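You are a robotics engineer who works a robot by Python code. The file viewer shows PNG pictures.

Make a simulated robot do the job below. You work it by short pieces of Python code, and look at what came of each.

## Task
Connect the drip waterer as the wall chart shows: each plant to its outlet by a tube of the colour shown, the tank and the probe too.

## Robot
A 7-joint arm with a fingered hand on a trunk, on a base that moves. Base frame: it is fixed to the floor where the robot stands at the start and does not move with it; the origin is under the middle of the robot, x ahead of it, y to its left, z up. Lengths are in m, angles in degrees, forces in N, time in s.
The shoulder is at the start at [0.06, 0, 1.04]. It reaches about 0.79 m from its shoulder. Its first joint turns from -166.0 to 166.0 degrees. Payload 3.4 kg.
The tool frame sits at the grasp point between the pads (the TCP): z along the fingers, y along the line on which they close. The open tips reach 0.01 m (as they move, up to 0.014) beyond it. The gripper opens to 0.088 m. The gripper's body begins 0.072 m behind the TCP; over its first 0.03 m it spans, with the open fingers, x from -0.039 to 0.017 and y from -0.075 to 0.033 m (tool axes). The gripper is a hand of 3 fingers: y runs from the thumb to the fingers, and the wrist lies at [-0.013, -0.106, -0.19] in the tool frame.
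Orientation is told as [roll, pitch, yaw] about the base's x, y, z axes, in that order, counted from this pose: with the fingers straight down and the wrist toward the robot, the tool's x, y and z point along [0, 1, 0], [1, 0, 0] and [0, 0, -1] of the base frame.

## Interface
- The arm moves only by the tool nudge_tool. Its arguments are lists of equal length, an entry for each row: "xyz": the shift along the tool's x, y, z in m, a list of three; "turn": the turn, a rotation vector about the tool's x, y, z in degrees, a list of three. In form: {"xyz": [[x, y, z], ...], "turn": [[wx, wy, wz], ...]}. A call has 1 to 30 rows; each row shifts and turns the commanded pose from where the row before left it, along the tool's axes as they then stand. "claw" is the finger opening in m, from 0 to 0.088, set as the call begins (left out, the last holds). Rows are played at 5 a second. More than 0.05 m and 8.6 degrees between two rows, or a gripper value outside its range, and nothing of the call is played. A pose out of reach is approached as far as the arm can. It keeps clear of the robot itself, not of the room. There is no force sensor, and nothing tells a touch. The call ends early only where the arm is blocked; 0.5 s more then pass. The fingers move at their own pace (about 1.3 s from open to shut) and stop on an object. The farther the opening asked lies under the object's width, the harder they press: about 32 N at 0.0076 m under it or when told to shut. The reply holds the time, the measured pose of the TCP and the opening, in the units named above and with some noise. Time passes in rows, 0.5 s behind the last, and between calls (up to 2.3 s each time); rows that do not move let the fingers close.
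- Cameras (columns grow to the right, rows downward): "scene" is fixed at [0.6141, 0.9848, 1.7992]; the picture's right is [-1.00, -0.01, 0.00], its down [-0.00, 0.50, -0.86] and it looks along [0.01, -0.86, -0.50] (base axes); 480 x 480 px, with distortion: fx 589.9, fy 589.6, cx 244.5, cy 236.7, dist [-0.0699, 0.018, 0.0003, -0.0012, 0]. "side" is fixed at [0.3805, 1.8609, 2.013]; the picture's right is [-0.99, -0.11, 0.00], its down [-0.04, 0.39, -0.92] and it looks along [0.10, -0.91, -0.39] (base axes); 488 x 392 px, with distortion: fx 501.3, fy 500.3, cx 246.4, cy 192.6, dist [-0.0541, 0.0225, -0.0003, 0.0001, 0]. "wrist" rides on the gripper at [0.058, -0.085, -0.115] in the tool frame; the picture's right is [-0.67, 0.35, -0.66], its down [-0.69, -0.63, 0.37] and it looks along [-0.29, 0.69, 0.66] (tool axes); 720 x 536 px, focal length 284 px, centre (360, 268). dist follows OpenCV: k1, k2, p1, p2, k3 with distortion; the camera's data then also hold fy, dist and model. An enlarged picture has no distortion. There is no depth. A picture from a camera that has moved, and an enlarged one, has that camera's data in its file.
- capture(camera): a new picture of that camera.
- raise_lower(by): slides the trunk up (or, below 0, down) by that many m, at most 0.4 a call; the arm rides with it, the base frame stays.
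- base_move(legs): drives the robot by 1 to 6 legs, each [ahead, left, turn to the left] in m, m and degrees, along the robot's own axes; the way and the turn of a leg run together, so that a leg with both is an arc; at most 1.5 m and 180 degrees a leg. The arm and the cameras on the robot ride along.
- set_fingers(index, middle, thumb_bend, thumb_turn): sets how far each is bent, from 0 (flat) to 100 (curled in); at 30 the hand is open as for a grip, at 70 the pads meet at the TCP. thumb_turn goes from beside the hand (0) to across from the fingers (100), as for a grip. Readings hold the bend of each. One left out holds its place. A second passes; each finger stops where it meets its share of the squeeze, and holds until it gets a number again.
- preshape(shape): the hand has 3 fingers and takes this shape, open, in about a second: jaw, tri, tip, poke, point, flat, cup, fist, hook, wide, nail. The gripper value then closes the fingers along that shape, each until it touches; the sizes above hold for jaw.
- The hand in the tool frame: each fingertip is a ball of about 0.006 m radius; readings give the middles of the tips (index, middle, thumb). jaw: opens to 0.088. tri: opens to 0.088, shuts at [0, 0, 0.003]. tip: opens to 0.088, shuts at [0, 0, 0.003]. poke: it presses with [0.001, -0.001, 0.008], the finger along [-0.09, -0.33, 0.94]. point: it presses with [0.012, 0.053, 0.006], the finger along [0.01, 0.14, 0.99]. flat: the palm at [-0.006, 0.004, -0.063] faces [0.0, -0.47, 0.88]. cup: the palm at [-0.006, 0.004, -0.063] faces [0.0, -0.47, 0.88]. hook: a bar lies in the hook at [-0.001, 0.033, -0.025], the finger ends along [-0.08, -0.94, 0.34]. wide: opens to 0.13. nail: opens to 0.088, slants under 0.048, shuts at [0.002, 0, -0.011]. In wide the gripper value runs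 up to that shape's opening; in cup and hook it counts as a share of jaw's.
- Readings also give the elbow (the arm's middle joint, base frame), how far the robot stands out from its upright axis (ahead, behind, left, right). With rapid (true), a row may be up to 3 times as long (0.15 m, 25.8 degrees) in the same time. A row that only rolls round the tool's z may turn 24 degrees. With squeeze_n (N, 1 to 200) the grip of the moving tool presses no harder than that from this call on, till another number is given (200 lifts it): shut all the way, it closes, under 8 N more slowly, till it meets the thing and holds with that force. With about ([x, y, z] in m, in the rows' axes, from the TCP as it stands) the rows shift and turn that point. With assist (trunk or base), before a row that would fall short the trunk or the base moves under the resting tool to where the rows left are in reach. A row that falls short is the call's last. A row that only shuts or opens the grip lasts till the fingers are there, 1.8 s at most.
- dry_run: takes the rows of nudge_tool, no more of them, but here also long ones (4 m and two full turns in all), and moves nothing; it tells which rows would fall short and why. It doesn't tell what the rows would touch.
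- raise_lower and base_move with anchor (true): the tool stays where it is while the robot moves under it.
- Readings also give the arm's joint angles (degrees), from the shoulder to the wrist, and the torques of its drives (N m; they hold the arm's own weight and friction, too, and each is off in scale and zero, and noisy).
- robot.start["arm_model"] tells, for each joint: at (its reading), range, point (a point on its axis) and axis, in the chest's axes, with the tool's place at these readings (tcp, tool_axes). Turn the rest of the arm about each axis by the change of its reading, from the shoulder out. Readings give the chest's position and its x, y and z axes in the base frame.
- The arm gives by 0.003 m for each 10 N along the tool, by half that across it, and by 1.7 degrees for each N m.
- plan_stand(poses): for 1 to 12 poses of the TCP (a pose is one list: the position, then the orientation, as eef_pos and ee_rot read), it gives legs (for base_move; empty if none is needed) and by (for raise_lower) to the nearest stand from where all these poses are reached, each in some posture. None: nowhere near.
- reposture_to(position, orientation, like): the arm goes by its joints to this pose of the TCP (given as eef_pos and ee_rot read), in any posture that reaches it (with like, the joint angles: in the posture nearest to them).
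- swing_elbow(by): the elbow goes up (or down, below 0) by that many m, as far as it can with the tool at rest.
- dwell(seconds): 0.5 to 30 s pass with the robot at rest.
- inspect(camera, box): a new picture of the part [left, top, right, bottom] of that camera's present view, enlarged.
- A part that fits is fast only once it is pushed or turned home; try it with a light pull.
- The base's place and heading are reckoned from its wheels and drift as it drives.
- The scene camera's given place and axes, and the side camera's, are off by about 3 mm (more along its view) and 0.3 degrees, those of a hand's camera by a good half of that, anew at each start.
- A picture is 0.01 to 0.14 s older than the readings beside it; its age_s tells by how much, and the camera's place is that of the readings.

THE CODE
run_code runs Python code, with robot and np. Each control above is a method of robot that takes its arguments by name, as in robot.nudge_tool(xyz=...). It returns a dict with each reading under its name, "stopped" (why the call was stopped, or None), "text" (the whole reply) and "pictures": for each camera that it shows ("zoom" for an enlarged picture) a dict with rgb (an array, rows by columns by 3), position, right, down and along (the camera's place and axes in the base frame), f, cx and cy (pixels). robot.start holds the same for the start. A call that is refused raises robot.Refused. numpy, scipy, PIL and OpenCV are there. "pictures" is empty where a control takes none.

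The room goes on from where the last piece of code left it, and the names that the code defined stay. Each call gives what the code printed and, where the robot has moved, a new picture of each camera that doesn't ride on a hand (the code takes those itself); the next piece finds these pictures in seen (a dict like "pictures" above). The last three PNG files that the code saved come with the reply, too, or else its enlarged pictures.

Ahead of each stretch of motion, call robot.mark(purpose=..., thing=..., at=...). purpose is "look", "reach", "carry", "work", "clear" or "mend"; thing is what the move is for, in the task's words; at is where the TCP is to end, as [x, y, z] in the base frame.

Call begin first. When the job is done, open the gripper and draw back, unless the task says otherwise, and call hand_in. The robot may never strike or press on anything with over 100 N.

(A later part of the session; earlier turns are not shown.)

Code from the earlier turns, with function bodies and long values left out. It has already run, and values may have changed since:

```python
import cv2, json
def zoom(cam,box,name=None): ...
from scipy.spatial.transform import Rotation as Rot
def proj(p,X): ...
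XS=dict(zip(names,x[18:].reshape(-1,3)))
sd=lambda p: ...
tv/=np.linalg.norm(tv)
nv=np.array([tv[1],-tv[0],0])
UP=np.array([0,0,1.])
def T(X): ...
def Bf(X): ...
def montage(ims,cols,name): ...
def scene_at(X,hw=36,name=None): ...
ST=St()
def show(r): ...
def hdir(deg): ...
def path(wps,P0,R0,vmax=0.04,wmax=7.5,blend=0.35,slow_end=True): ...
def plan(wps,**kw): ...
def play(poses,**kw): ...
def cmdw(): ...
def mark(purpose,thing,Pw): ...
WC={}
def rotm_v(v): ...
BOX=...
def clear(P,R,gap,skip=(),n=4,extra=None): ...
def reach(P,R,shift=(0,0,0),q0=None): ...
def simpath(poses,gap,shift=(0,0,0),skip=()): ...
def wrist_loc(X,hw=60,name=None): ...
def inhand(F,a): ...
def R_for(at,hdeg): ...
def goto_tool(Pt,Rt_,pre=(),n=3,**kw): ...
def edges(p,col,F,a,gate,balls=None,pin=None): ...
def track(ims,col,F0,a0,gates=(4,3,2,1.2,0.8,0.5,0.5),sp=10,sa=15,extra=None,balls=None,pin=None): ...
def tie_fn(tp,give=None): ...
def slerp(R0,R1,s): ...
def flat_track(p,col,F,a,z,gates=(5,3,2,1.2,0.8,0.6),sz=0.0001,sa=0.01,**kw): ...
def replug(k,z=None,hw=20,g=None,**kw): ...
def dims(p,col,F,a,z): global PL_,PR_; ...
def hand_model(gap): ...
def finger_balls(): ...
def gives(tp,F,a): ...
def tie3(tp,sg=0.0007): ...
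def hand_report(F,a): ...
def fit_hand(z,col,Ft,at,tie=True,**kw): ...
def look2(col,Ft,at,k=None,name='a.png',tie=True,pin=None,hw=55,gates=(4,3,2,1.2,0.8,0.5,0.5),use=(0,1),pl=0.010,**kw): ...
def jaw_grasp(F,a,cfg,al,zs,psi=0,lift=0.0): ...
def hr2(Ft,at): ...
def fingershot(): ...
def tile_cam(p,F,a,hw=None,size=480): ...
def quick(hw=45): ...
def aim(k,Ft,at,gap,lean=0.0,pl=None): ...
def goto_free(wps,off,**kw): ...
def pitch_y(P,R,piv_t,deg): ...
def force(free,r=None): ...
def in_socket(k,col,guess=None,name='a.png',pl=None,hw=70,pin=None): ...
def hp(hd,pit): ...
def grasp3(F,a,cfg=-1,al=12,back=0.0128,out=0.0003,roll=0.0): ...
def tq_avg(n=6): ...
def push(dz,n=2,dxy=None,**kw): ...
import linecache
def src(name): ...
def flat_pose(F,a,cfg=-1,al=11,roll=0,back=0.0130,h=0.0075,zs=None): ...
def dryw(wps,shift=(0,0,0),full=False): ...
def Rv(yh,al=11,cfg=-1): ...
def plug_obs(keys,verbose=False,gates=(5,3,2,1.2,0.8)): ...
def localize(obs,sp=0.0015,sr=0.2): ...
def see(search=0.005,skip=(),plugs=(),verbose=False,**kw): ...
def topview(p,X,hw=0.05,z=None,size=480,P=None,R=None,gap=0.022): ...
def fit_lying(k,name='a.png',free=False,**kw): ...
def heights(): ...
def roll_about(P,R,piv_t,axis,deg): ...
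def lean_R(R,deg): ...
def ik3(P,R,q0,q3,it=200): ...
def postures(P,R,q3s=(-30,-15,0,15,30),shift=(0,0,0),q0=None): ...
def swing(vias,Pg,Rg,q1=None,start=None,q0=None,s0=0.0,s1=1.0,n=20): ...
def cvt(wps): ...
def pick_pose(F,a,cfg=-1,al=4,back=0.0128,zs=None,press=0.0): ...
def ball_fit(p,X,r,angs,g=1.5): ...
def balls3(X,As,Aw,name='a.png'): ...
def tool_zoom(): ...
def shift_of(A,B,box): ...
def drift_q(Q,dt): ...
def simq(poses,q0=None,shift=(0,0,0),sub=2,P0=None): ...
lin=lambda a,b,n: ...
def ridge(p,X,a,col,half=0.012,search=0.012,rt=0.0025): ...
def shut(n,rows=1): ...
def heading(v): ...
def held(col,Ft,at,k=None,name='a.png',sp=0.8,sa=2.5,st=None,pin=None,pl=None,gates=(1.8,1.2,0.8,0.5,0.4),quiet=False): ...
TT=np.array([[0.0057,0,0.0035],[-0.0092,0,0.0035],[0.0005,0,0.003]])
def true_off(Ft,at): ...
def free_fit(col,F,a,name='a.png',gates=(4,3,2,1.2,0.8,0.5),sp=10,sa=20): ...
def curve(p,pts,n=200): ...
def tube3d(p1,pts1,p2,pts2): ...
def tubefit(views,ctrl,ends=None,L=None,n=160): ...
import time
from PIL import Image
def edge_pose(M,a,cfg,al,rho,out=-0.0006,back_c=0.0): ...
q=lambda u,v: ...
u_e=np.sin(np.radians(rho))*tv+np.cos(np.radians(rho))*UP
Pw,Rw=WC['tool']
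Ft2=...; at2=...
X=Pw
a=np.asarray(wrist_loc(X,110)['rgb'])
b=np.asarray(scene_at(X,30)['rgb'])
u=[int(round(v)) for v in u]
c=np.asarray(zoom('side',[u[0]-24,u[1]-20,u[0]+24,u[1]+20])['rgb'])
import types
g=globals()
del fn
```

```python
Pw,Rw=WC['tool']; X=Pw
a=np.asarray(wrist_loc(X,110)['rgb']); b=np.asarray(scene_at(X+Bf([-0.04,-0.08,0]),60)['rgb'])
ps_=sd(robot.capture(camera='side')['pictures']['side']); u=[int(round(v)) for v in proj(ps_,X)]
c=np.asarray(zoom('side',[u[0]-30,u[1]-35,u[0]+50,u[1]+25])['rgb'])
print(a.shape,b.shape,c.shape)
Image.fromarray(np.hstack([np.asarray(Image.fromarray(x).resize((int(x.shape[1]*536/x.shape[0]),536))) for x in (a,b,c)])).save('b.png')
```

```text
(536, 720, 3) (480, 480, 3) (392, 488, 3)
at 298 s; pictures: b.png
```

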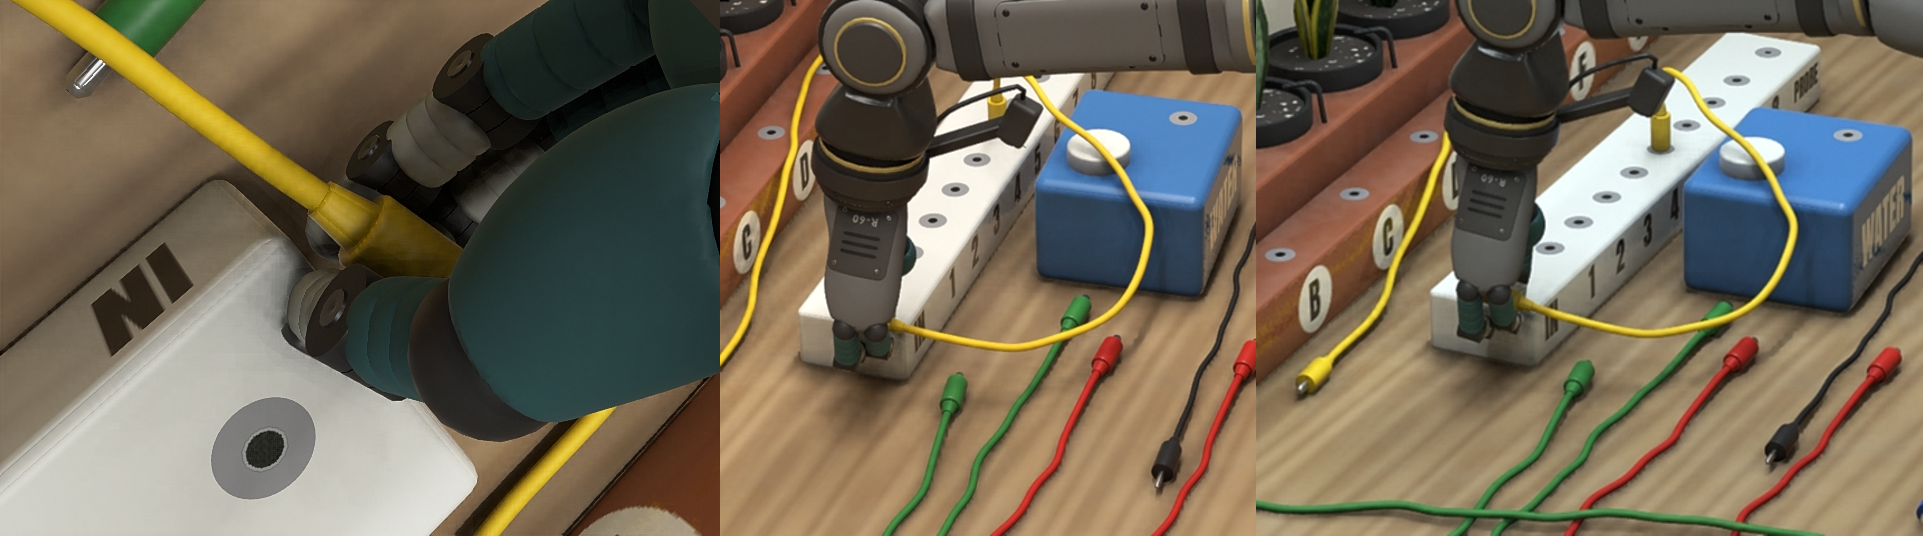

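```python
Pw,Rw=WC['tool']
M0=Bf([0.834,-0.0845,0.9265]); 
for rho_,out_ in((0,0.0035),(5,0.0025),(22,-0.0018)):
    P_,R_=edge_pose(M0,hdir(0),-1,11,rho_ or 1e-6,out=out_)
    P_=P_+R_[:,1]*0.0015
    print(rho_,T(P_),reach(P_,R_),clear(P_,R_,0.021),np.round((T(P_+(TT+np.array([[0,.0165,0],[0,.0165,0],[0,-.017,0]]))@R_.T)-[0,-.0803,.92])[:,1:]*1000,1).tolist())
P1,R1=edge_pose(M0,hdir(0),-1,11,3,out=0.0032); P1=P1+R1[:,1]*0.001
wps=[(Pw+0.008*u_e,Rw,2),(P1+UP*0.004,slerp(Rw,R1,0.7)),(P1,R1,2)]
ps=plan(cvt(wps),wmax=6); print(simpath(ps,0.002)); print(dryw(cvt(wps)))
```

```text
0 [ 0.8315 -0.083   0.9326] (np.float64(0.573), [30, 73, 51, 25, -10, 88, -105], 0.0001) [('ttip-pump', 2.8), ('itip-pump', 10.2), ('thumb-pump', 10.4), ('mtip-pump', 11.6)] [[13.8, 8.0], [13.8, 10.9], [-19.7, 9.5]]
5 [ 0.8315 -0.0826  0.9314] (np.float64(0.569), [31, 70, 49, 32, -12, 84, -104], 0.0) [('ttip-pump', 3.1), ('itip-pump', 9.0), ('mtip-pump', 10.3), ('thumb-pump', 11.1)] [[13.8, 5.5], [14.0, 8.3], [-19.5, 9.9]]
22 [ 0.8315 -0.0828  0.9266] (np.float64(0.556), [28, 61, 43, 44, -21, 75, -98], 0.0) [('ttip-pump', 3.4), ('itip-pump', 5.3), ('mtip-pump', 6.2), ('thumb-pump', 12.0)] [[11.1, -3.7], [12.1, -1.1], [-19.4, 10.2]]
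(9, [('ttip-pump', -1.0), ('itip-pump', -0.6), ('mtip-pump', 0.3), ('thumb-pump', 8.3), ('index-pump', 11.5)], [29, 72, 50, 26, -12, 87, -104], 0.0001)
every row is in reach
at 298 s; pictures: scene, side
```

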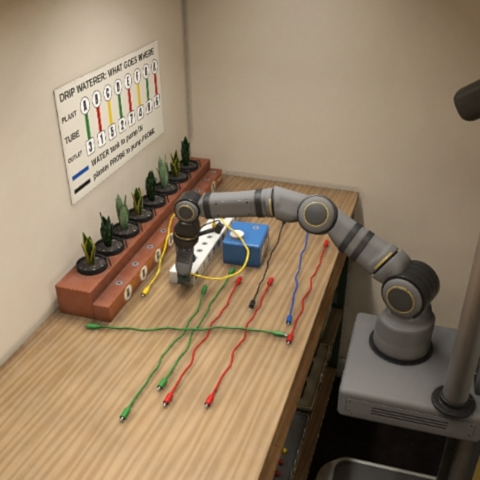

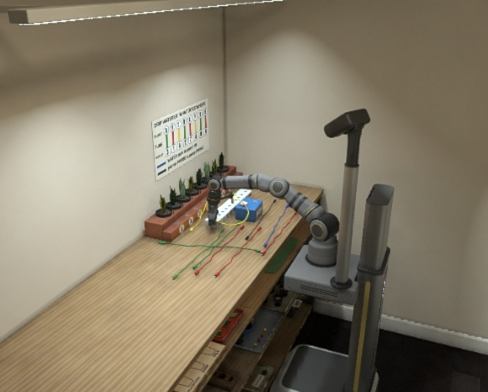

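```python
mark('mend','yellow tube plug (back to the fingertips)',P1)
r=play(ps)
Pw,Rw=see(); print('tool-target',np.round(T(Pw-P1)*1000,1))
Ft2,at2=held('y',Ft2,at2,st=None,sp=3,sa=8,gates=(5,3,2,1.2,0.8,0.5,0.4))
```

```text
t 300.2 stopped None TCP(dtz) [ 0.8325 -0.0845  0.9318] off cmd mm [-0.3  0.9 -1.5] deg [-0.   0.4 -0.1] gap 0.0045
  q [27.4, 73.2, 49.2, 22.4, -11.5, 89.0, -104.2] tq [0.18, -12.55, 2.1, -4.69, 0.22, 0.2, 0.04] elbow [ 0.5096 -0.0979  1.0929] tips [[0.0042, 0.0061, 0.0034], [-0.0086, 0.0075, 0.0024], [-0.0003, -0.0081, 0.0027]] [70.0, 69.0, 67.0, 100.0]
loc ['1', 'IN'] cost 1.7 tool-reading mm [-0.3  2.  -0.1] tool-cmd [-0.6  2.9 -1.6] sd [0.32 0.1  0.37] rot [ 0.05 -0.   -0.04]
tool-target [ 0.7  0.6 -0.5]
in hand F [-0.0159  0.0031 -0.0118] a [-0.9813  0.1669 -0.0962] alpha -5.6 behind [20.7  7.8 18.6] outward [-13.2 -13.4 -12.9] give [2.2 2.1 2. ] sd [1.21 0.88 1.39 1.96 4.57] [56, 0]
  cost 1.3 scene shift mm [0. 0. 0.] tool-cmd [-0.6  2.9 -1.6]
  F [ 0.8457 -0.0787  0.946 ] heading 10.5 pitch 15.3
at 300 s; pictures: scene, side, a.png
```

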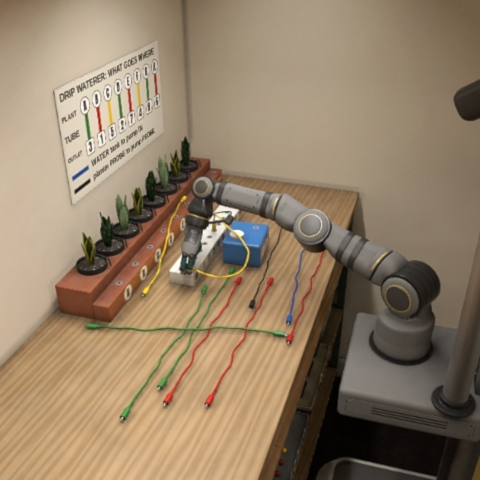

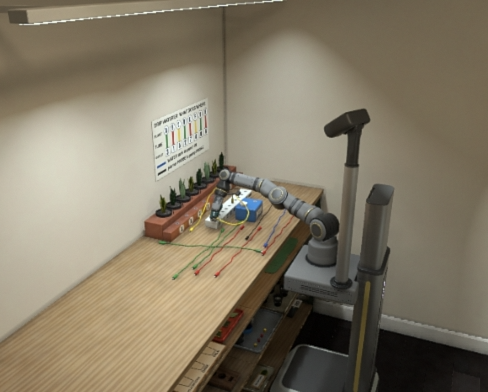

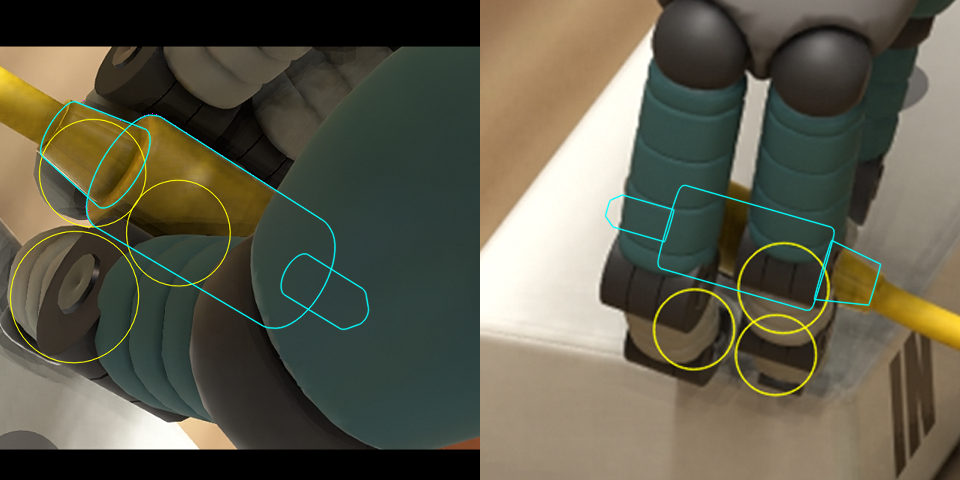

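```python
r=robot.nudge_tool(xyz=[[0,0,0]]*2,turn=[[0,0,0]]*2,claw=0.018,squeeze_n=5); ST.last=r; show(r)
Pw,Rw=see(); print('tool-target',np.round(T(Pw-P1)*1000,1))
a=np.asarray(wrist_loc(Pw,70)['rgb']); b=np.asarray(scene_at(Pw,24)['rgb'])
montage([a[28:508,120:600],b],2,'b.png')
```

```text
t 301.2 stopped None TCP(dtz) [ 0.8326 -0.0845  0.9318] off cmd mm [-0.2  1.  -1.5] deg [-0.   0.4 -0.1] gap 0.0194
  q [27.3, 73.2, 49.2, 22.3, -11.5, 89.0, -104.2] tq [0.3, -12.98, 2.31, -4.65, 0.3, 0.1, 0.04] elbow [ 0.5096 -0.0979  1.0929] tips [[0.0052, 0.014, 0.0023], [-0.0091, 0.0148, 0.003], [-0.0003, -0.015, 0.0017]] [63.0, 62.0, 61.0, 100.0]
loc ['1', 'IN'] cost 1.6 tool-reading mm [-0.2  1.9 -0.1] tool-cmd [-0.4  2.9 -1.6] sd [0.32 0.1  0.37] rot [ 0.05 -0.   -0.04]
tool-target [ 1.   0.6 -0.5]
at 301 s; pictures: scene, side, b.png
```

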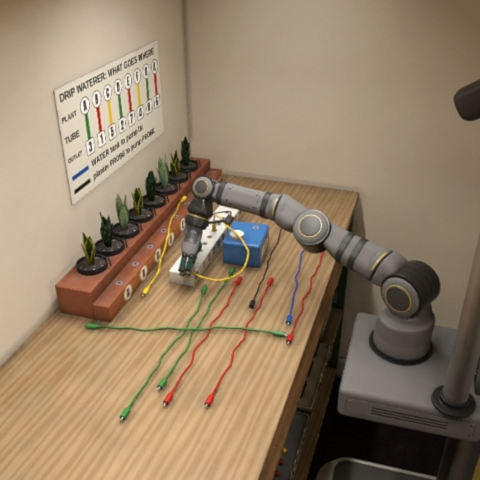

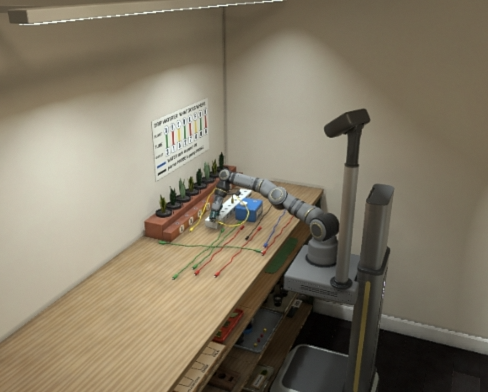

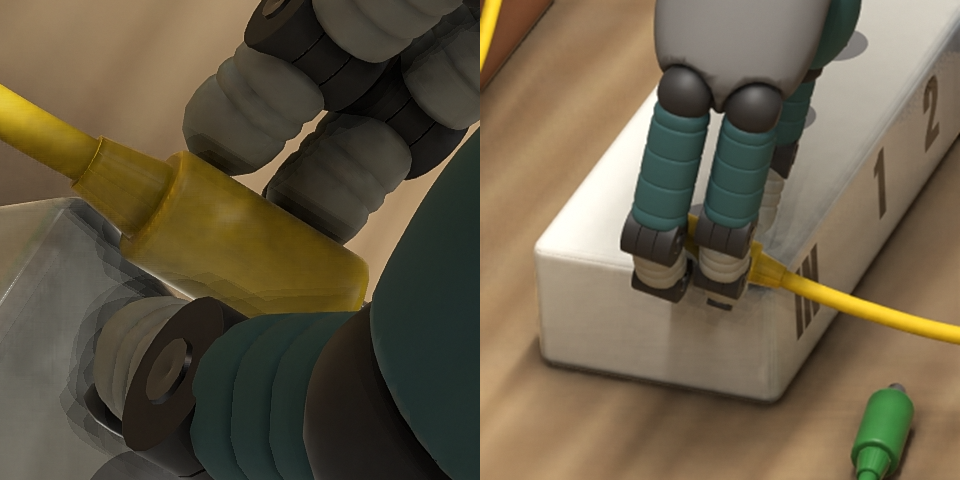

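```python
Pw,Rw=WC['tool']
Ft3,at3=held('y',np.array([-0.012,0.003,-0.001]),np.array([-0.97,0.2,-0.15]),st=None,sp=4,sa=10,gates=(8,6,4,3,2,1.2,0.8,0.5,0.4))
true_off(Ft3,at3)
F,a=Pw+Rw@Ft3,Rw@at3
print(src('track'))
```

```text
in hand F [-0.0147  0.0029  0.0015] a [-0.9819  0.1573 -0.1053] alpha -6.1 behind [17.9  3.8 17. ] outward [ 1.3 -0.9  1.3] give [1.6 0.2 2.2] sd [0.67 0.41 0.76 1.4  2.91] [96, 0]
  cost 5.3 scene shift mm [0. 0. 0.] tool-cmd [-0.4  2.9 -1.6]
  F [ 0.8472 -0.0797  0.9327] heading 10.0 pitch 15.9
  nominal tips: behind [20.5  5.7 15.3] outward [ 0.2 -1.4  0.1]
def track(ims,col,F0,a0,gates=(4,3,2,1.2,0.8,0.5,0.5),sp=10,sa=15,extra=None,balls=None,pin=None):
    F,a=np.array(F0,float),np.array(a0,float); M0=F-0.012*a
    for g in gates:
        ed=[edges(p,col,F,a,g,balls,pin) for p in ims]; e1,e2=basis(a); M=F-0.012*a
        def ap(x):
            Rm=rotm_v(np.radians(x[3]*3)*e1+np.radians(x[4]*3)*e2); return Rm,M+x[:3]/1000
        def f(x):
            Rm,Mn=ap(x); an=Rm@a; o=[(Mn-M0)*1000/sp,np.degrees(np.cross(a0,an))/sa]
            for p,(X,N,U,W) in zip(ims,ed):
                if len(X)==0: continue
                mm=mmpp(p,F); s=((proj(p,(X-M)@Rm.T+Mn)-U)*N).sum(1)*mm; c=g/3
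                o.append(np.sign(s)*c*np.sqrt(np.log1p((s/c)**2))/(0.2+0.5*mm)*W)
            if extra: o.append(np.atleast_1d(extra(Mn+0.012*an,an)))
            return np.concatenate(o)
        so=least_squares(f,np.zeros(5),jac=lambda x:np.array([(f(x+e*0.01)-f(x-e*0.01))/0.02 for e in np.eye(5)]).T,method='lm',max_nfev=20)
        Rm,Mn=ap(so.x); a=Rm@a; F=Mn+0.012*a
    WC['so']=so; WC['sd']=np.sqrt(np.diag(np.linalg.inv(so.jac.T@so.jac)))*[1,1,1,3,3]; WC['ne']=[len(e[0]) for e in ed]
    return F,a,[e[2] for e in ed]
at 301 s; pictures: a.png
```

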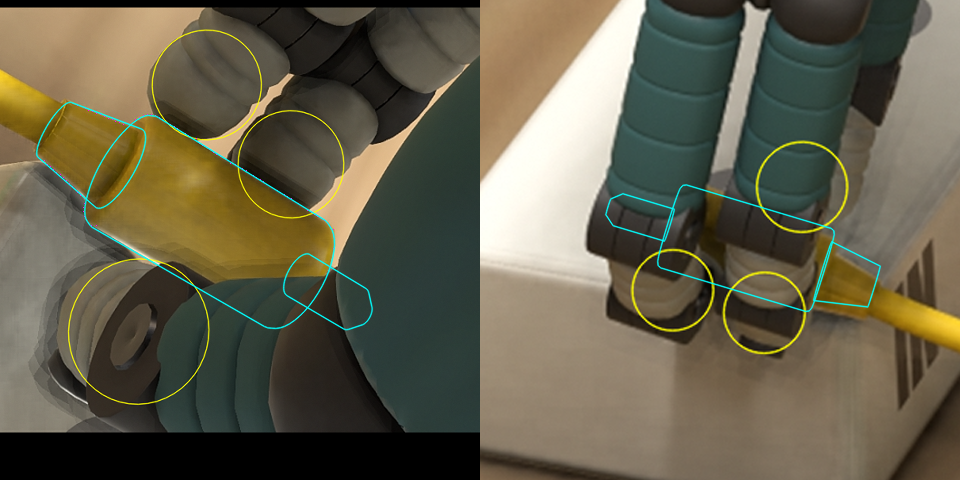

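```python
M=F-0.0125*a; a1=hp(5,16) if True else None
print(T(a1),T(a),T(M))
P2,R2=edge_pose(M,a1,-1,11.5,12,out=-0.0002); P2=P2-R2[:,1]*0.001
print(T(P2),reach(P2,R2),clear(P2,R2,0.018),R2.T@(F-P2),R2.T@a)
ps=plan(cvt([(P2,R2,4)])); print(simpath(ps,0.018))
```

```text
[ 0.9576  0.0838 -0.2756] [0.9474 0.1669 0.2731] [ 0.8353 -0.0818  0.9293]
[ 0.8336 -0.0824  0.9324] (np.float64(0.624), [22, 72, 46, 22, -21, 99, -99], 0.0402) [('ttip-pump', 5.6), ('itip-pump', 7.0), ('mtip-pump', 7.9), ('thumb-pump', 14.3)] [-0.0137  0.0007 -0.0016] [-0.9351 -0.0277 -0.3533]
(6, [('ttip-pump', 4.6), ('itip-pump', 5.6), ('mtip-pump', 6.1), ('thumb-pump', 12.5), ('index-pump', 14.7)], [17, 77, 45, 9, -21, 104, -102], 0.0406)
at 301 s; pictures: none, as the robot has not moved
```

```python
a1=hp(5,-16)
P2,R2=edge_pose(M,a1,-1,11.5,12,out=-0.0002); P2=P2-R2[:,1]*0.001
print(T(P2),reach(P2,R2),clear(P2,R2,0.018),R2.T@(F-P2),R2.T@a)
ps=plan(cvt([(P2,R2,4)])); sp_=simpath(ps,0.018); print(sp_)
if sp_[3]<0.001 and sp_[1][0][1]>1.5:
    r=play(ps)
    Pw,Rw=see(); print('tool-target',np.round(T(Pw-P2)*1000,1))
    Ft3,at3=held('y',*inhand(F,a),st=None,sp=3,sa=8,gates=(5,3,2,1.2,0.8,0.5,0.4))
    true_off(Ft3,at3)
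```

```text
[ 0.8322 -0.0825  0.931 ] (np.float64(0.514), [47, 56, 54, 67, -12, 56, -114], 0.0) [('ttip-pump', 4.6), ('itip-pump', 5.8), ('mtip-pump', 9.8), ('thumb-pump', 11.9)] [-0.0143  0.002   0.0051] [-0.9796  0.0822  0.1831]
(6, [('itip-pump', 3.7), ('ttip-pump', 4.4), ('mtip-pump', 8.5), ('index-pump', 11.6), ('thumb-pump', 12.2)], [47, 56, 54, 67, -12, 56, -114], 0.0001)
t 303.0 stopped None TCP(dtz) [ 0.8323 -0.0855  0.9324] off cmd mm [-0.3 -0.1 -0.2] deg [-0.1 -0.   0.1] gap 0.0195
  q [46.8, 56.2, 54.3, 66.7, -11.7, 55.9, -114.2] tq [0.4, -11.16, 3.93, -4.84, 0.21, -0.22, 0.01] elbow [ 0.4457 -0.1516  1.1718] tips [[0.0052, 0.014, 0.0023], [-0.0091, 0.0148, 0.003], [-0.0003, -0.015, 0.0017]] [63.0, 62.0, 61.0, 100.0]
loc ['1', 'IN'] cost 1.7 tool-reading mm [-0.1  2.  -0.8] tool-cmd [-0.4  1.9 -1. ] sd [0.38 0.11 0.33] rot [ 0.07 -0.01 -0.04]
tool-target [-0.1 -1.   0.6]
in hand F [-0.0146  0.0019  0.0065] a [-0.9878  0.0046  0.1554] alpha 8.9 behind [20.2  5.9 15. ] outward [1.  2.6 2.5] give [-0.3  0.7  3.7] sd [0.85 0.37 0.73 1.17 2.75] [89, 0]
  cost 2.4 scene shift mm [0. 0. 0.] tool-cmd [-0.4  1.9 -1. ]
  F [ 0.848  -0.081   0.9325] heading 5.9 pitch 18.9
  nominal tips: behind [20.5  5.8 15.5] outward [-0.2  2.1  1.1]
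at 303 s; pictures: scene, side, a.png
```

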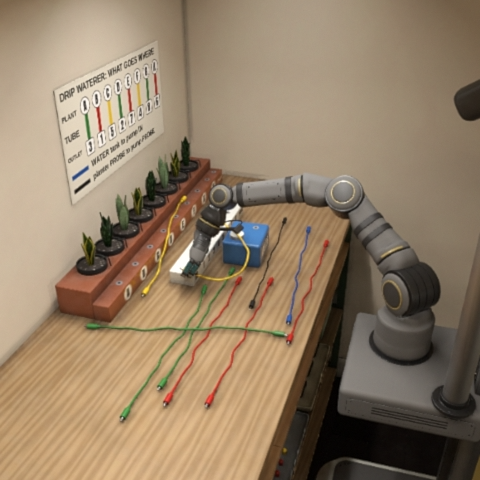

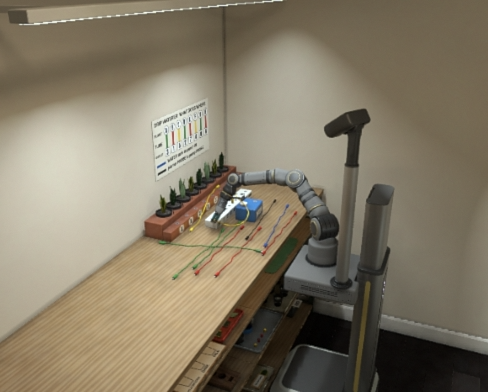

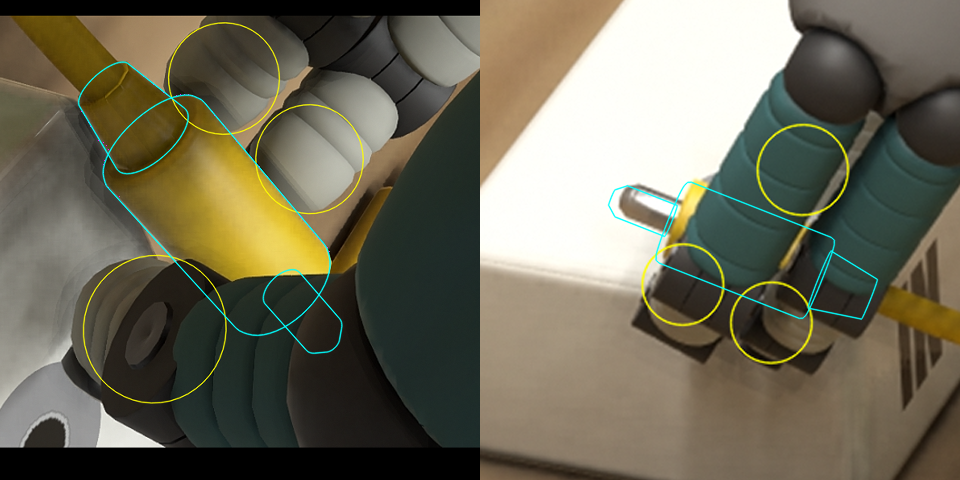

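```python
Pw,Rw=WC['tool']; F,a=Pw+Rw@Ft3,Rw@at3
ot=np.array([0,0,1.])-at3*at3[2]; ot/=np.linalg.norm(ot)
Pn,Rn=roll_about(Pw,Rw,Ft3-0.0125*at3,Rw[:,1],3)
if (Rn.T@a)[2]<at3[2]: Pn,Rn=roll_about(Pw,Rw,Ft3-0.0125*at3,Rw[:,1],-3)
Pn=Pn+Rw@ot*0.0017+Rw[:,1]*0.001
print(Rn.T@(F-Pn),Rn.T@a,clear(Pn,Rn,0.018),clear(Pn,Rn,0.012))
r=goto_tool(Pn,Rn,n=2)
shut(4)
Pw,Rw=see(); print('tool-target',np.round(T(Pw-Pn)*1000,1))
Ft,at=held('y',np.array([-0.0145,-0.001,0.0055]),np.array([-0.98,0,0.2]),st=None,sp=2,sa=6,gates=(4,3,2,1.2,0.8,0.5,0.4))
true_off(Ft,at)
```

```text
[-0.0149  0.0009  0.0055] [-0.9783  0.0046  0.2069] [('ttip-pump', 3.3), ('itip-pump', 5.2), ('mtip-pump', 9.1), ('thumb-pump', 10.3)] [('ttip-pump', 2.5), ('itip-pump', 2.5), ('mtip-pump', 7.1), ('thumb-pump', 9.5)]
t 304.1 stopped None TCP(dtz) [ 0.8323 -0.0843  0.93  ] off cmd mm [-0.7  0.5 -0.7] deg [0.3 0.4 0. ] gap 0.0195
  q [49.6, 56.6, 57.2, 70.1, -13.3, 52.6, -115.3] tq [0.61, -10.45, 4.38, -4.58, 0.26, -0.24, 0.0] elbow [ 0.4393 -0.1585  1.1672] tips [[0.0052, 0.014, 0.0023], [-0.0091, 0.0148, 0.003], [-0.0003, -0.015, 0.0017]] [63.0, 62.0, 61.0, 100.0]
t 305.3 stopped None TCP(dtz) [ 0.8322 -0.0844  0.9298] off cmd mm [-0.8  0.4 -0.9] deg [0.3 0.4 0. ] gap 0.0098
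  q [49.6, 56.6, 57.2, 70.1, -13.3, 52.6, -115.4] tq [0.31, -10.49, 4.27, -4.96, 0.2, -0.16, 0.06] elbow [ 0.4393 -0.1585  1.1672] tips [[0.0054, 0.0106, 0.0028], [-0.0087, 0.0095, 0.0048], [0.0001, -0.0116, 0.0021]] [67.0, 66.0, 64.0, 100.0]
loc ['1', 'IN'] cost 2.3 tool-reading mm [ 0.4  2.2 -0.8] tool-cmd [-0.3  2.6 -1.7] sd [0.38 0.11 0.31] rot [ 0.06 -0.01 -0.02]
tool-target [ 0.1  0.8 -0.7]
in hand F [-0.0148 -0.0029  0.0068] a [-0.9556 -0.0898  0.2806] alpha 16.4 behind [21.6  7.5 14.7] outward [-1.9  0.2  0.3] give [-0.7 -0.7 -3.3] sd [0.79 0.39 0.65 1.23 3.65] [62, 0]
  cost 3.2 scene shift mm [0. 0. 0.] tool-cmd [-0.3  2.6 -1.7]
  F [ 0.8489 -0.0842  0.9313] heading -0.6 pitch 15.2
  nominal tips: behind [20.6  6.3 15.7] outward [-2.6  1.6 -0.7]
at 305 s; pictures: scene, side, a.png
```

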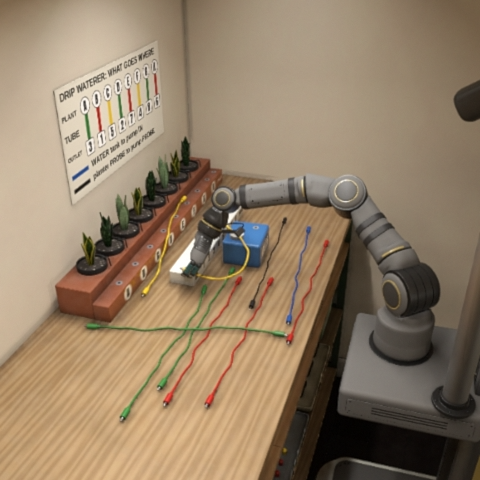

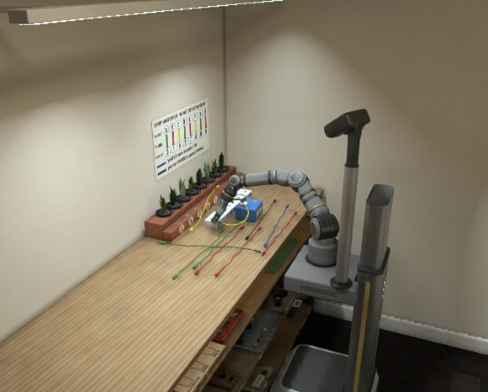

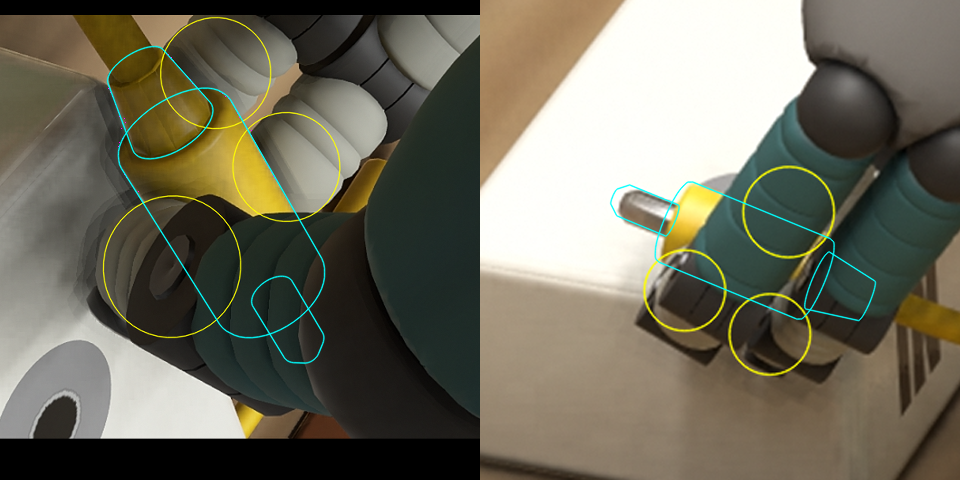

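```python
Pc,Rc=cmdw(); 
mark('carry','yellow tube plug to plant C',XS['C']+UP*0.0125)
r=play(plan([(Pc+UP*0.003+tv*0.002,Rc,2),(Pc+UP*0.015+tv*0.006,Rc,2)]),claw=0.0,squeeze_n=20)
Pw,Rw=see()
Ft,at=held('y',Ft,np.array([-0.97,-0.03,0.24]),st=1.5,sp=2,sa=6,gates=(4,3,2,1.2,0.8,0.5,0.4))
true_off(Ft,at)
```

```text
t 307.0 stopped None TCP(dtz) [ 0.8324 -0.0789  0.9462] off cmd mm [-0.6 -0.1  0.5] deg [0.3 0.4 0. ] gap 0.0078
  q [49.2, 55.0, 57.7, 69.7, -12.8, 53.8, -114.2] tq [0.0, -10.51, 4.09, -5.45, 0.23, -0.08, 0.1] elbow [ 0.4409 -0.153   1.1728] tips [[0.0022, 0.0102, 0.0038], [-0.0094, 0.0094, 0.0031], [0.0011, -0.0102, 0.0022]] [67.0, 68.0, 65.0, 100.0]
loc ['1', 'IN'] cost 2.8 tool-reading mm [ 0.1  2.3 -2.3] tool-cmd [-0.5  2.2 -1.8] sd [0.39 0.14 0.35] rot [ 0.07  0.   -0.01]
in hand F [-0.015  -0.0024  0.008 ] a [-0.9394 -0.1329  0.3161] alpha 18.6 behind [19.2  8.4 15.9] outward [-1.5  2.8  0.3] give [-2.2 -1.3 -3.3] sd [0.95 0.47 0.79 1.54 4.63] [45, 16]
  cost 2.4 scene shift mm [-1.6 -1.1  0.5] tool-cmd [-2.1  1.1 -1.2]
  F [ 0.848  -0.0794  0.9458] heading -3.6 pitch 13.5
  nominal tips: behind [21.1  7.  16.3] outward [-2.4  2.4 -0.2]
at 307 s; pictures: scene, side, a.png
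```

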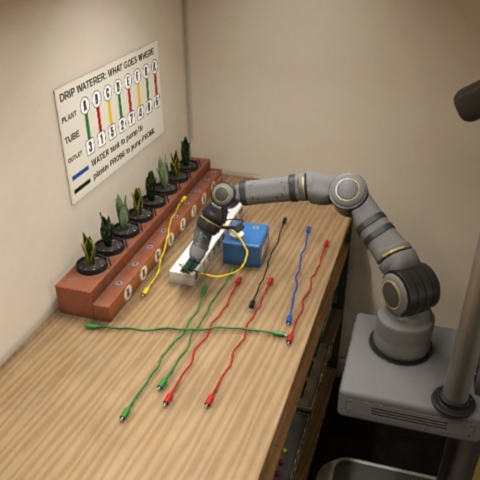

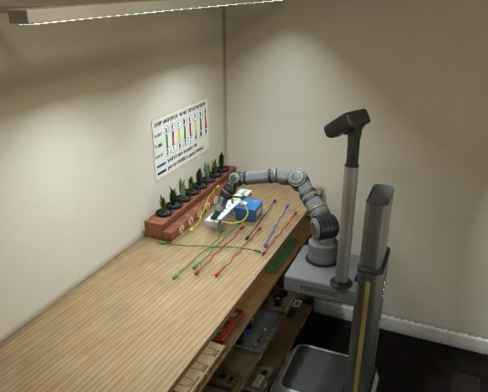

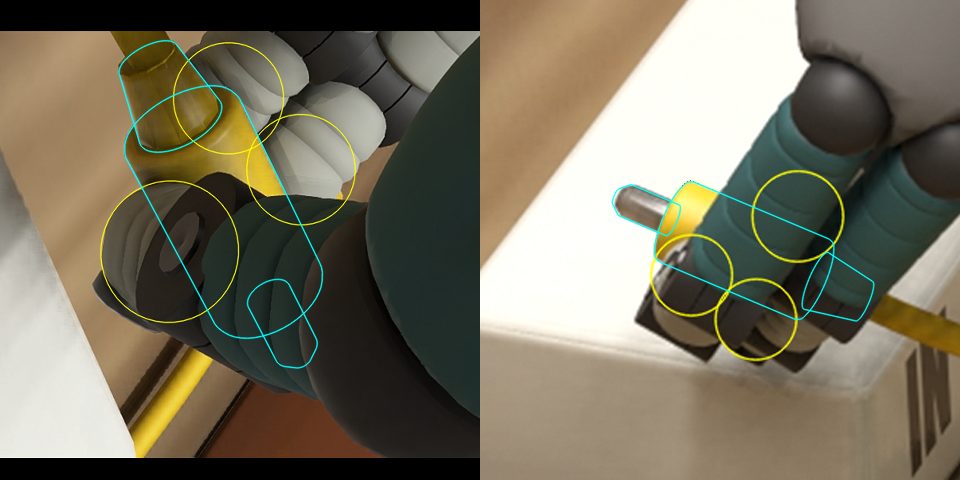

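```python
print(src('tube3d')); print(src('tubefit')); print(src('hp'))
def skew(v): return np.array([[0,-v[2],v[1]],[v[2],0,-v[0]],[-v[1],v[0],0]])
class Rod:
    """quasi-static tube, in the table frame (d,t,z). frames: column 0 along the tube. EI=1, weight 1/Lg^3"""
    def __init__(s,x0,R0,L=0.417,N=26,Lg=0.16,gj=0.75):
        s.x0=np.array(x0,float); s.N=N; s.l=L/N; s.Lg=Lg; s.gj=gj; s.R=np.array([R0]*(N+2)); s.lam=np.zeros(6); s.obs=None; s.endw=0.0
    def copy(s):
        o=Rod.__new__(Rod); o.__dict__=dict(s.__dict__); o.R=s.R.copy(); return o
    def pts(s): return s.x0+np.vstack([np.zeros(3),np.cumsum(s.R[1:-1,:,0]*s.l,0)])
    def phis(s): return Rot.from_matrix(np.einsum('nji,njk->nik',s.R[:-1],s.R[1:])).as_rotvec()
    def solve(s,xe=None,Re=None,it=40,free_roll=False,tol=2e-3):
        N=s.N; w=s.l/s.Lg**3; ks=np.ones(N+1)/s.l; ks[0]*=2; ks[-1]*=2; D=np.array([s.gj,1,1.])
        tri_=np.tril(np.ones((N+1,N+1)),-1)
        for _ in range(it):
            X=s.pts(); ph=s.phis(); Rm=s.R[:-1]@Rot.from_rotvec(ph/2).as_matrix()
            H=np.zeros((3*N+3,3*N+3)); Kw=np.einsum('nij,j,nkj->nik',Rm,D,Rm)*ks[:,None,None]
            for i in range(N+1): H[3*i:3*i+3,3*i:3*i+3]=Kw[i]*1.6
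            g=-np.einsum('nij,nj->ni',Rm,ph*D)*ks[:,None]
            Fn=np.zeros((N+1,3)); Fn[:,2]=-w; Fn[-1,2]-=s.endw/s.Lg**3
            pen,nrm=rod_contact(X,s.obs); kc=3e4; act=np.where(pen>0)[0]; Fn[act]+=kc*pen[act,None]*nrm[act]
            dX=X[:,None,:]-X[None,:,:]
            g+=(np.cross(dX,Fn[:,None,:])*tri_[:,:,None]).sum(0); g=g.ravel()
            for i in act:
                j=(np.cross(dX[i],nrm[i])*tri_[i][:,None]).ravel(); H+=kc*np.outer(j,j)
            if xe is None: dw=np.linalg.solve(H*2,g)
            else:
                J=np.zeros((6,3*N+3))
                for i in range(N+1): J[:3,3*i:3*i+3]=-skew(dX[-1,i]); J[3:,3*i:3*i+3]=np.eye(3)
                er=np.r_[xe-X[-1],Rot.from_matrix(Re@s.R[-1].T).as_rotvec()]; S=np.eye(6)
                if free_roll:
                    t=s.R[-1][:,0]; er[3:]=np.cross(t,Re[:,0]); S=np.zeros((5,6)); S[:3,:3]=np.eye(3); S[3:,3:]=s.R[-1][:,1:].T
                J=S@J; er=S@er; Hi=np.linalg.solve(H,np.c_[g,J.T]); lam=np.linalg.solve(J@Hi[:,1:],er-J@Hi[:,0]); dw=Hi[:,0]+Hi[:,1:]@lam; s.lam=S.T@lam
            dw=dw.reshape(-1,3); cum=np.abs(np.cumsum(dw,0)).max(); dw*=min(1,0.25/max(cum,1e-9))
            loc=np.einsum('nji,nj->ni',s.R[:-1],dw); Q=(Rot.from_rotvec(loc)*Rot.from_rotvec(ph)).as_matrix()
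            for i in range(N+1): s.R[i+1]=s.R[i]@Q[i]
            if cum<tol: break
        return s
def rod_contact(X,obs=None,r=0.003):
    pen=np.full(len(X),-1.); nr=np.zeros((len(X),3))
    for k in ('table','pump','tank','cap','ledge','box','pots','wall','rwall'):
        b=BOX[k]; lo,hi=np.array(b[::2]),np.array(b[1::2]); q=np.maximum(lo-X,X-hi); sg=np.where(X-hi>lo-X,1.,-1.)
        o=np.maximum(q,0); dn=np.linalg.norm(o,axis=1); d=dn+np.minimum(q.max(1),0)
        n=np.where(dn[:,None]>0,o/np.maximum(dn,1e-9)[:,None],np.eye(3)[q.argmax(1)])*sg; m=r-d>pen; pen[m]=(r-d)[m]; nr[m]=n[m]
    if obs is not None:
        C,Rr=obs; V=X[:,None]-C[None]; d=np.linalg.norm(V,axis=2)-Rr; j=d.argmin(1); i=np.arange(len(X)); d=d[i,j]; m=r-d>pen; m[-1]=False
        pen[m]=(r-d)[m]; nr[m]=(V[i,j]/np.linalg.norm(V[i,j],axis=1)[:,None])[m]
    return pen,nr
TM3=np.array([nv,tv,UP])
def frame_of(t):
    t=t/np.linalg.norm(t); u=np.cross(t,[0,0,1.]) if abs(t[2])<0.9 else np.cross(t,[1.,0,0]); u/=np.linalg.norm(u); return np.c_[t,u,np.cross(t,u)]
def draw_rod(p,rod,col=(255,0,255)):
    im=np.asarray(p['rgb']).copy(); U=proj(p,rod.pts()@TM3)
    for u in U:
        if np.all(np.abs(u)<3000): cv2.circle(im,(int(u[0]),int(u[1])),2,col,-1)
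    return im
print(np.allclose(TM3@Pw,T(Pw)))
Pw,Rw=WC['tool']; F,a=Pw+Rw@Ft,Rw@at
def init_rod(k,F,a,via,Lg=0.16,L=0.417):
    x0=T(XS[k]+UP*0.032); rod=Rod(x0,frame_of(np.array([0,0,1.])),L=L,Lg=Lg); xe=T(F-0.032*a); te=T(a)
    from scipy.interpolate import CubicSpline
    cs=CubicSpline([0,0.5,1],[x0,via,xe],bc_type=((1,np.array([0,0,L])),(1,te*L))); tg=np.vstack([cs((np.arange(rod.N)+0.5)/rod.N,1),te])
    for i,t in enumerate(tg):
        t=t/np.linalg.norm(t); v=np.cross(rod.R[i][:,0],t); rod.R[i+1]=rotm_v(v/max(np.linalg.norm(v),1e-9)*np.arctan2(np.linalg.norm(v),rod.R[i][:,0]@t))@rod.R[i]
    return rod.solve(xe,frame_of(te),it=300,free_roll=True)
psc=scene_at(Bf([0.79,-0.2,0.96]),70); pw=WC['p'] if 'p' in WC else wrist_loc(Bf([0.75,-0.2,0.96]),260)
i1=np.asarray(psc['rgb']); i2=np.asarray(pw['rgb']); t0=time.time()
for Lg,c in ((0.10,(255,0,0)),(0.14,(255,0,255)),(0.22,(0,255,255))):
    rod=init_rod('5',F,a,np.array([0.72,-0.22,0.99]),Lg); print(Lg,np.round(rod.lam,1),np.round(rod.pts()[::4],3).tolist())
    i1=draw_rod(dict(psc,rgb=i1),rod,c); i2=draw_rod(dict(pw,rgb=i2),rod,c)
print(time.time()-t0)
Image.fromarray(np.hstack([np.asarray(Image.fromarray(i1).resize((536,536))),i2])).save('b.png')
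```

```text
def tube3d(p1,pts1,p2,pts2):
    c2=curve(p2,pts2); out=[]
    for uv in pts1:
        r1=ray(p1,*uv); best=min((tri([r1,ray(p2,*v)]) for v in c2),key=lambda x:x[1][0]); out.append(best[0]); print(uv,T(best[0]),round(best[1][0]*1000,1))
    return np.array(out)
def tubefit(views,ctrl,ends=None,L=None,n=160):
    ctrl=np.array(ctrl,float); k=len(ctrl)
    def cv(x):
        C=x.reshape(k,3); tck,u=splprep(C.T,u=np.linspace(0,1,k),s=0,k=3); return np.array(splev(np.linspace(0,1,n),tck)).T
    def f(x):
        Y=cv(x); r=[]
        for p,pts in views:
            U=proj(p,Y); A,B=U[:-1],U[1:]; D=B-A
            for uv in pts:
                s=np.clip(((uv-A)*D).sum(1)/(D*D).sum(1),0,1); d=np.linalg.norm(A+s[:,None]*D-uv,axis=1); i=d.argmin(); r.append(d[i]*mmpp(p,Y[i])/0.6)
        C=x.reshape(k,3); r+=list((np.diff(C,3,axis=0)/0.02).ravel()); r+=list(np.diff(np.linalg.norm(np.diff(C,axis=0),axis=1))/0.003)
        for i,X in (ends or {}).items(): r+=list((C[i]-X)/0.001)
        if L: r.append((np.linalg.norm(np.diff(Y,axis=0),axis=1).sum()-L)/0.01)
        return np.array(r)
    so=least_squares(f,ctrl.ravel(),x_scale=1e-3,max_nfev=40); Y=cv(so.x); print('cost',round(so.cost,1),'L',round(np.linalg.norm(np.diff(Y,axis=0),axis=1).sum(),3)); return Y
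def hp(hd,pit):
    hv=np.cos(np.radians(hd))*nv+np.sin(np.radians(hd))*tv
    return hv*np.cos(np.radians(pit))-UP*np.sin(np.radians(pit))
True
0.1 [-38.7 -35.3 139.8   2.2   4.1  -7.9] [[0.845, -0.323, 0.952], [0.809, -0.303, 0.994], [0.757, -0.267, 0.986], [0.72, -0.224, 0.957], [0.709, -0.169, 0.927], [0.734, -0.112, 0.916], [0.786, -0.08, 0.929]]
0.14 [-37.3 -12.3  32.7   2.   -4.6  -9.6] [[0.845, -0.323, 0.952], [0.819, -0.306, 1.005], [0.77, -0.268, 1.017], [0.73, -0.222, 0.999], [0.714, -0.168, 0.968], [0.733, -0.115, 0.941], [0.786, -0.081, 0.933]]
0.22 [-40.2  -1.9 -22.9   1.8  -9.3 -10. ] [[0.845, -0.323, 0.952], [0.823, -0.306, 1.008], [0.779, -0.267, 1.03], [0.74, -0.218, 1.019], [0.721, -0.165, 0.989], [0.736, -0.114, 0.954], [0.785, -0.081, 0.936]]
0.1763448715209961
at 307 s; pictures: b.png
```

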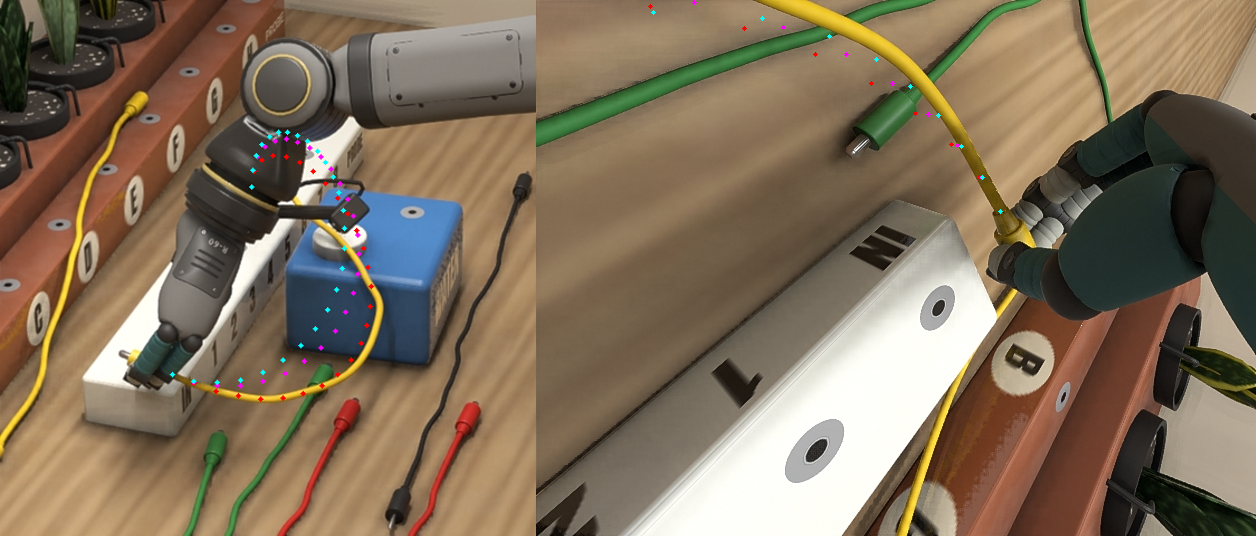

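```python
def hand_obs(P,R,gap=0.008):
    C,Rr,N=hand_model(gap); m=np.array([n in('palm','flange','wrist','cam') for n in N]); return (T(P+C[m]@R.T),Rr[m])
def run_rod(rod,poses,Ft,at,Rel=None,sub=1):
    """poses: true tool poses (world). Rel: rod end frame in the tool frame. gives rows: M_alpha, M_yaw, twist, F_out, F_axial, hand pen"""
    rod=rod.copy(); out=[]; ot=np.array([0,0,1.])-at*at[2]; ot/=np.linalg.norm(ot); sg=-np.sign(at[0]); shapes=[]
    for P,R in poses:
        Rt=TM3@R; xe=T(P+R@(Ft-0.032*at)); rod.obs=hand_obs(P,R); rod.solve(xe,Rt@Rel,it=60)
        f=-Rt.T@rod.lam[:3]; m=-Rt.T@rod.lam[3:]+np.cross(-0.0185*at,f)
        X=rod.pts(); d=(np.linalg.norm(X[:-2,None]-rod.obs[0][None],axis=2)-rod.obs[1]).min()-0.003
        out.append([m[1]*sg,m@ot,m@at,f@ot,f@at,d*1000]); shapes.append(X)
    return rod,np.array(out),shapes
def dense(wps,start,vmax=0.025,wmax=6):
    return path(wps,start[0],start[1],vmax=vmax,wmax=wmax)
rod0=init_rod('5',F,a,np.array([0.72,-0.22,0.99]),0.11); Rel=(TM3@Rw).T@rod0.R[-1]
np.set_printoptions(linewidth=200,suppress=True)
res={}
for h in (0,20,35):
    Rg=R_for(at,h); Pg=XS['C']+UP*0.02-Rg@Ft
    print('h',h,reach(Pg,Rg),clear(XS['C']-Rg@Ft,Rg,0.008),np.round(postures(Pg,Rg)[0]),round(np.degrees(Rot.from_matrix(Rg@Rw.T).magnitude())))
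    for nm,via in (('near',[0.91,-0.10,0.98]),('left',[0.89,-0.03,0.98]),('high',[0.90,-0.08,1.04])):
        wps=[(Bf(via),slerp(Rw,Rg,0.55)),(Pg,Rg)]
        rd,o,sh=run_rod(rod0,dense(wps,(Pw,Rw)),Ft,at,Rel); res[h,nm]=(rd,o,sh)
        print('  ',nm,'max',np.round(o.max(0),1),'min',np.round(o.min(0),1),'end',np.round(o[-1],1))
```

```text
h 0 (np.float64(0.523), [7, 60, 1, 63, -123, 37, -154], 0.0) [('mtip-ledge', 2.8), ('mid-ledge', 4.7), ('ttip-ledge', 7.7), ('thumb-ledge', 9.9)] [   7.   60.    0.   63. -122.   36. -154.] 178
   near max [ 12.9  16.    7.6 106.7 196.9  60. ] min [ -6.4  -7.2   0.1 -73.3  -1.   50.5] end [ -1.6  -0.5   7.6   1.2 138.2  57.7]
   left max [  9.   12.4   7.6 106.4 185.3  60.1] min [ -6.6  -7.5   0.1 -62.3   1.1  53.4] end [ -1.5  -0.5   7.6   1.3 138.6  57.7]
   high max [  8.4  14.    7.6 107.3 161.1  60.1] min [ -6.8  -7.2   0.1 -72.2  -1.6  53.9] end [ -1.8  -0.5   7.6   1.3 137.4  57.9]
h 20 (np.float64(0.514), [45, 118, 124, 67, 4, -36, -64], 0.0) [('mtip-ledge', 2.8), ('mid-ledge', 4.7), ('ttip-ledge', 7.7), ('thumb-ledge', 9.9)] [ 32.  62.  30.  67.  10. -27.  38.] 170
   near max [ 10.5  -9.   -0.  112.3 264.6  59.8] min [ -5.6 -25.6  -0.8  50.7  10.   -4.4] end [ 10.4 -25.5  -0.8  57.  264.6  -4.4]
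   left max [ 18.2  -9.2   0.2 109.2 265.1  59.8] min [ -5.6 -26.1  -0.8  33.2  11.2  -4.5] end [ 10.4 -25.5  -0.7  57.7 264.3  -4.4]
   high max [ 10.4  -9.    0.3 112.7 263.8  59.9] min [ -5.8 -25.5  -0.8  54.1   9.7  -4.4] end [ 10.3 -25.5  -0.8  58.3 263.8  -4.4]
h 35 (np.float64(0.531), [53, 95, 90, 59, 38, -11, -59], 0.0) [('wrist-tank', -14.2), ('wrist-cap', -12.4), ('flange-tank', -2.5), ('mtip-ledge', 2.8)] [ 36.  66.  30.  59. 133.  19. -93.] 161
   near max [  7.4  -8.9  -0.  114.5 233.6  59.8] min [ -5.7 -24.3  -1.2  37.   10.4  -5.1] end [  7.  -23.5  -0.8  51.3 229.5  -4.9]
   left max [ 16.2  -9.2   0.2 109.9 240.5  59.9] min [ -5.7 -24.7  -1.4  21.8  11.6  -4.9] end [  7.8 -24.3  -1.3  34.9 237.5  -4.7]
   high max [  7.9  -8.9   0.2 114.4 237.7  59.9] min [ -5.9 -24.3  -1.3  34.4  10.1  -4.9] end [  7.9 -24.3  -1.3  34.4 237.7  -4.7]
at 307 s; pictures: none, as the robot has not moved
```

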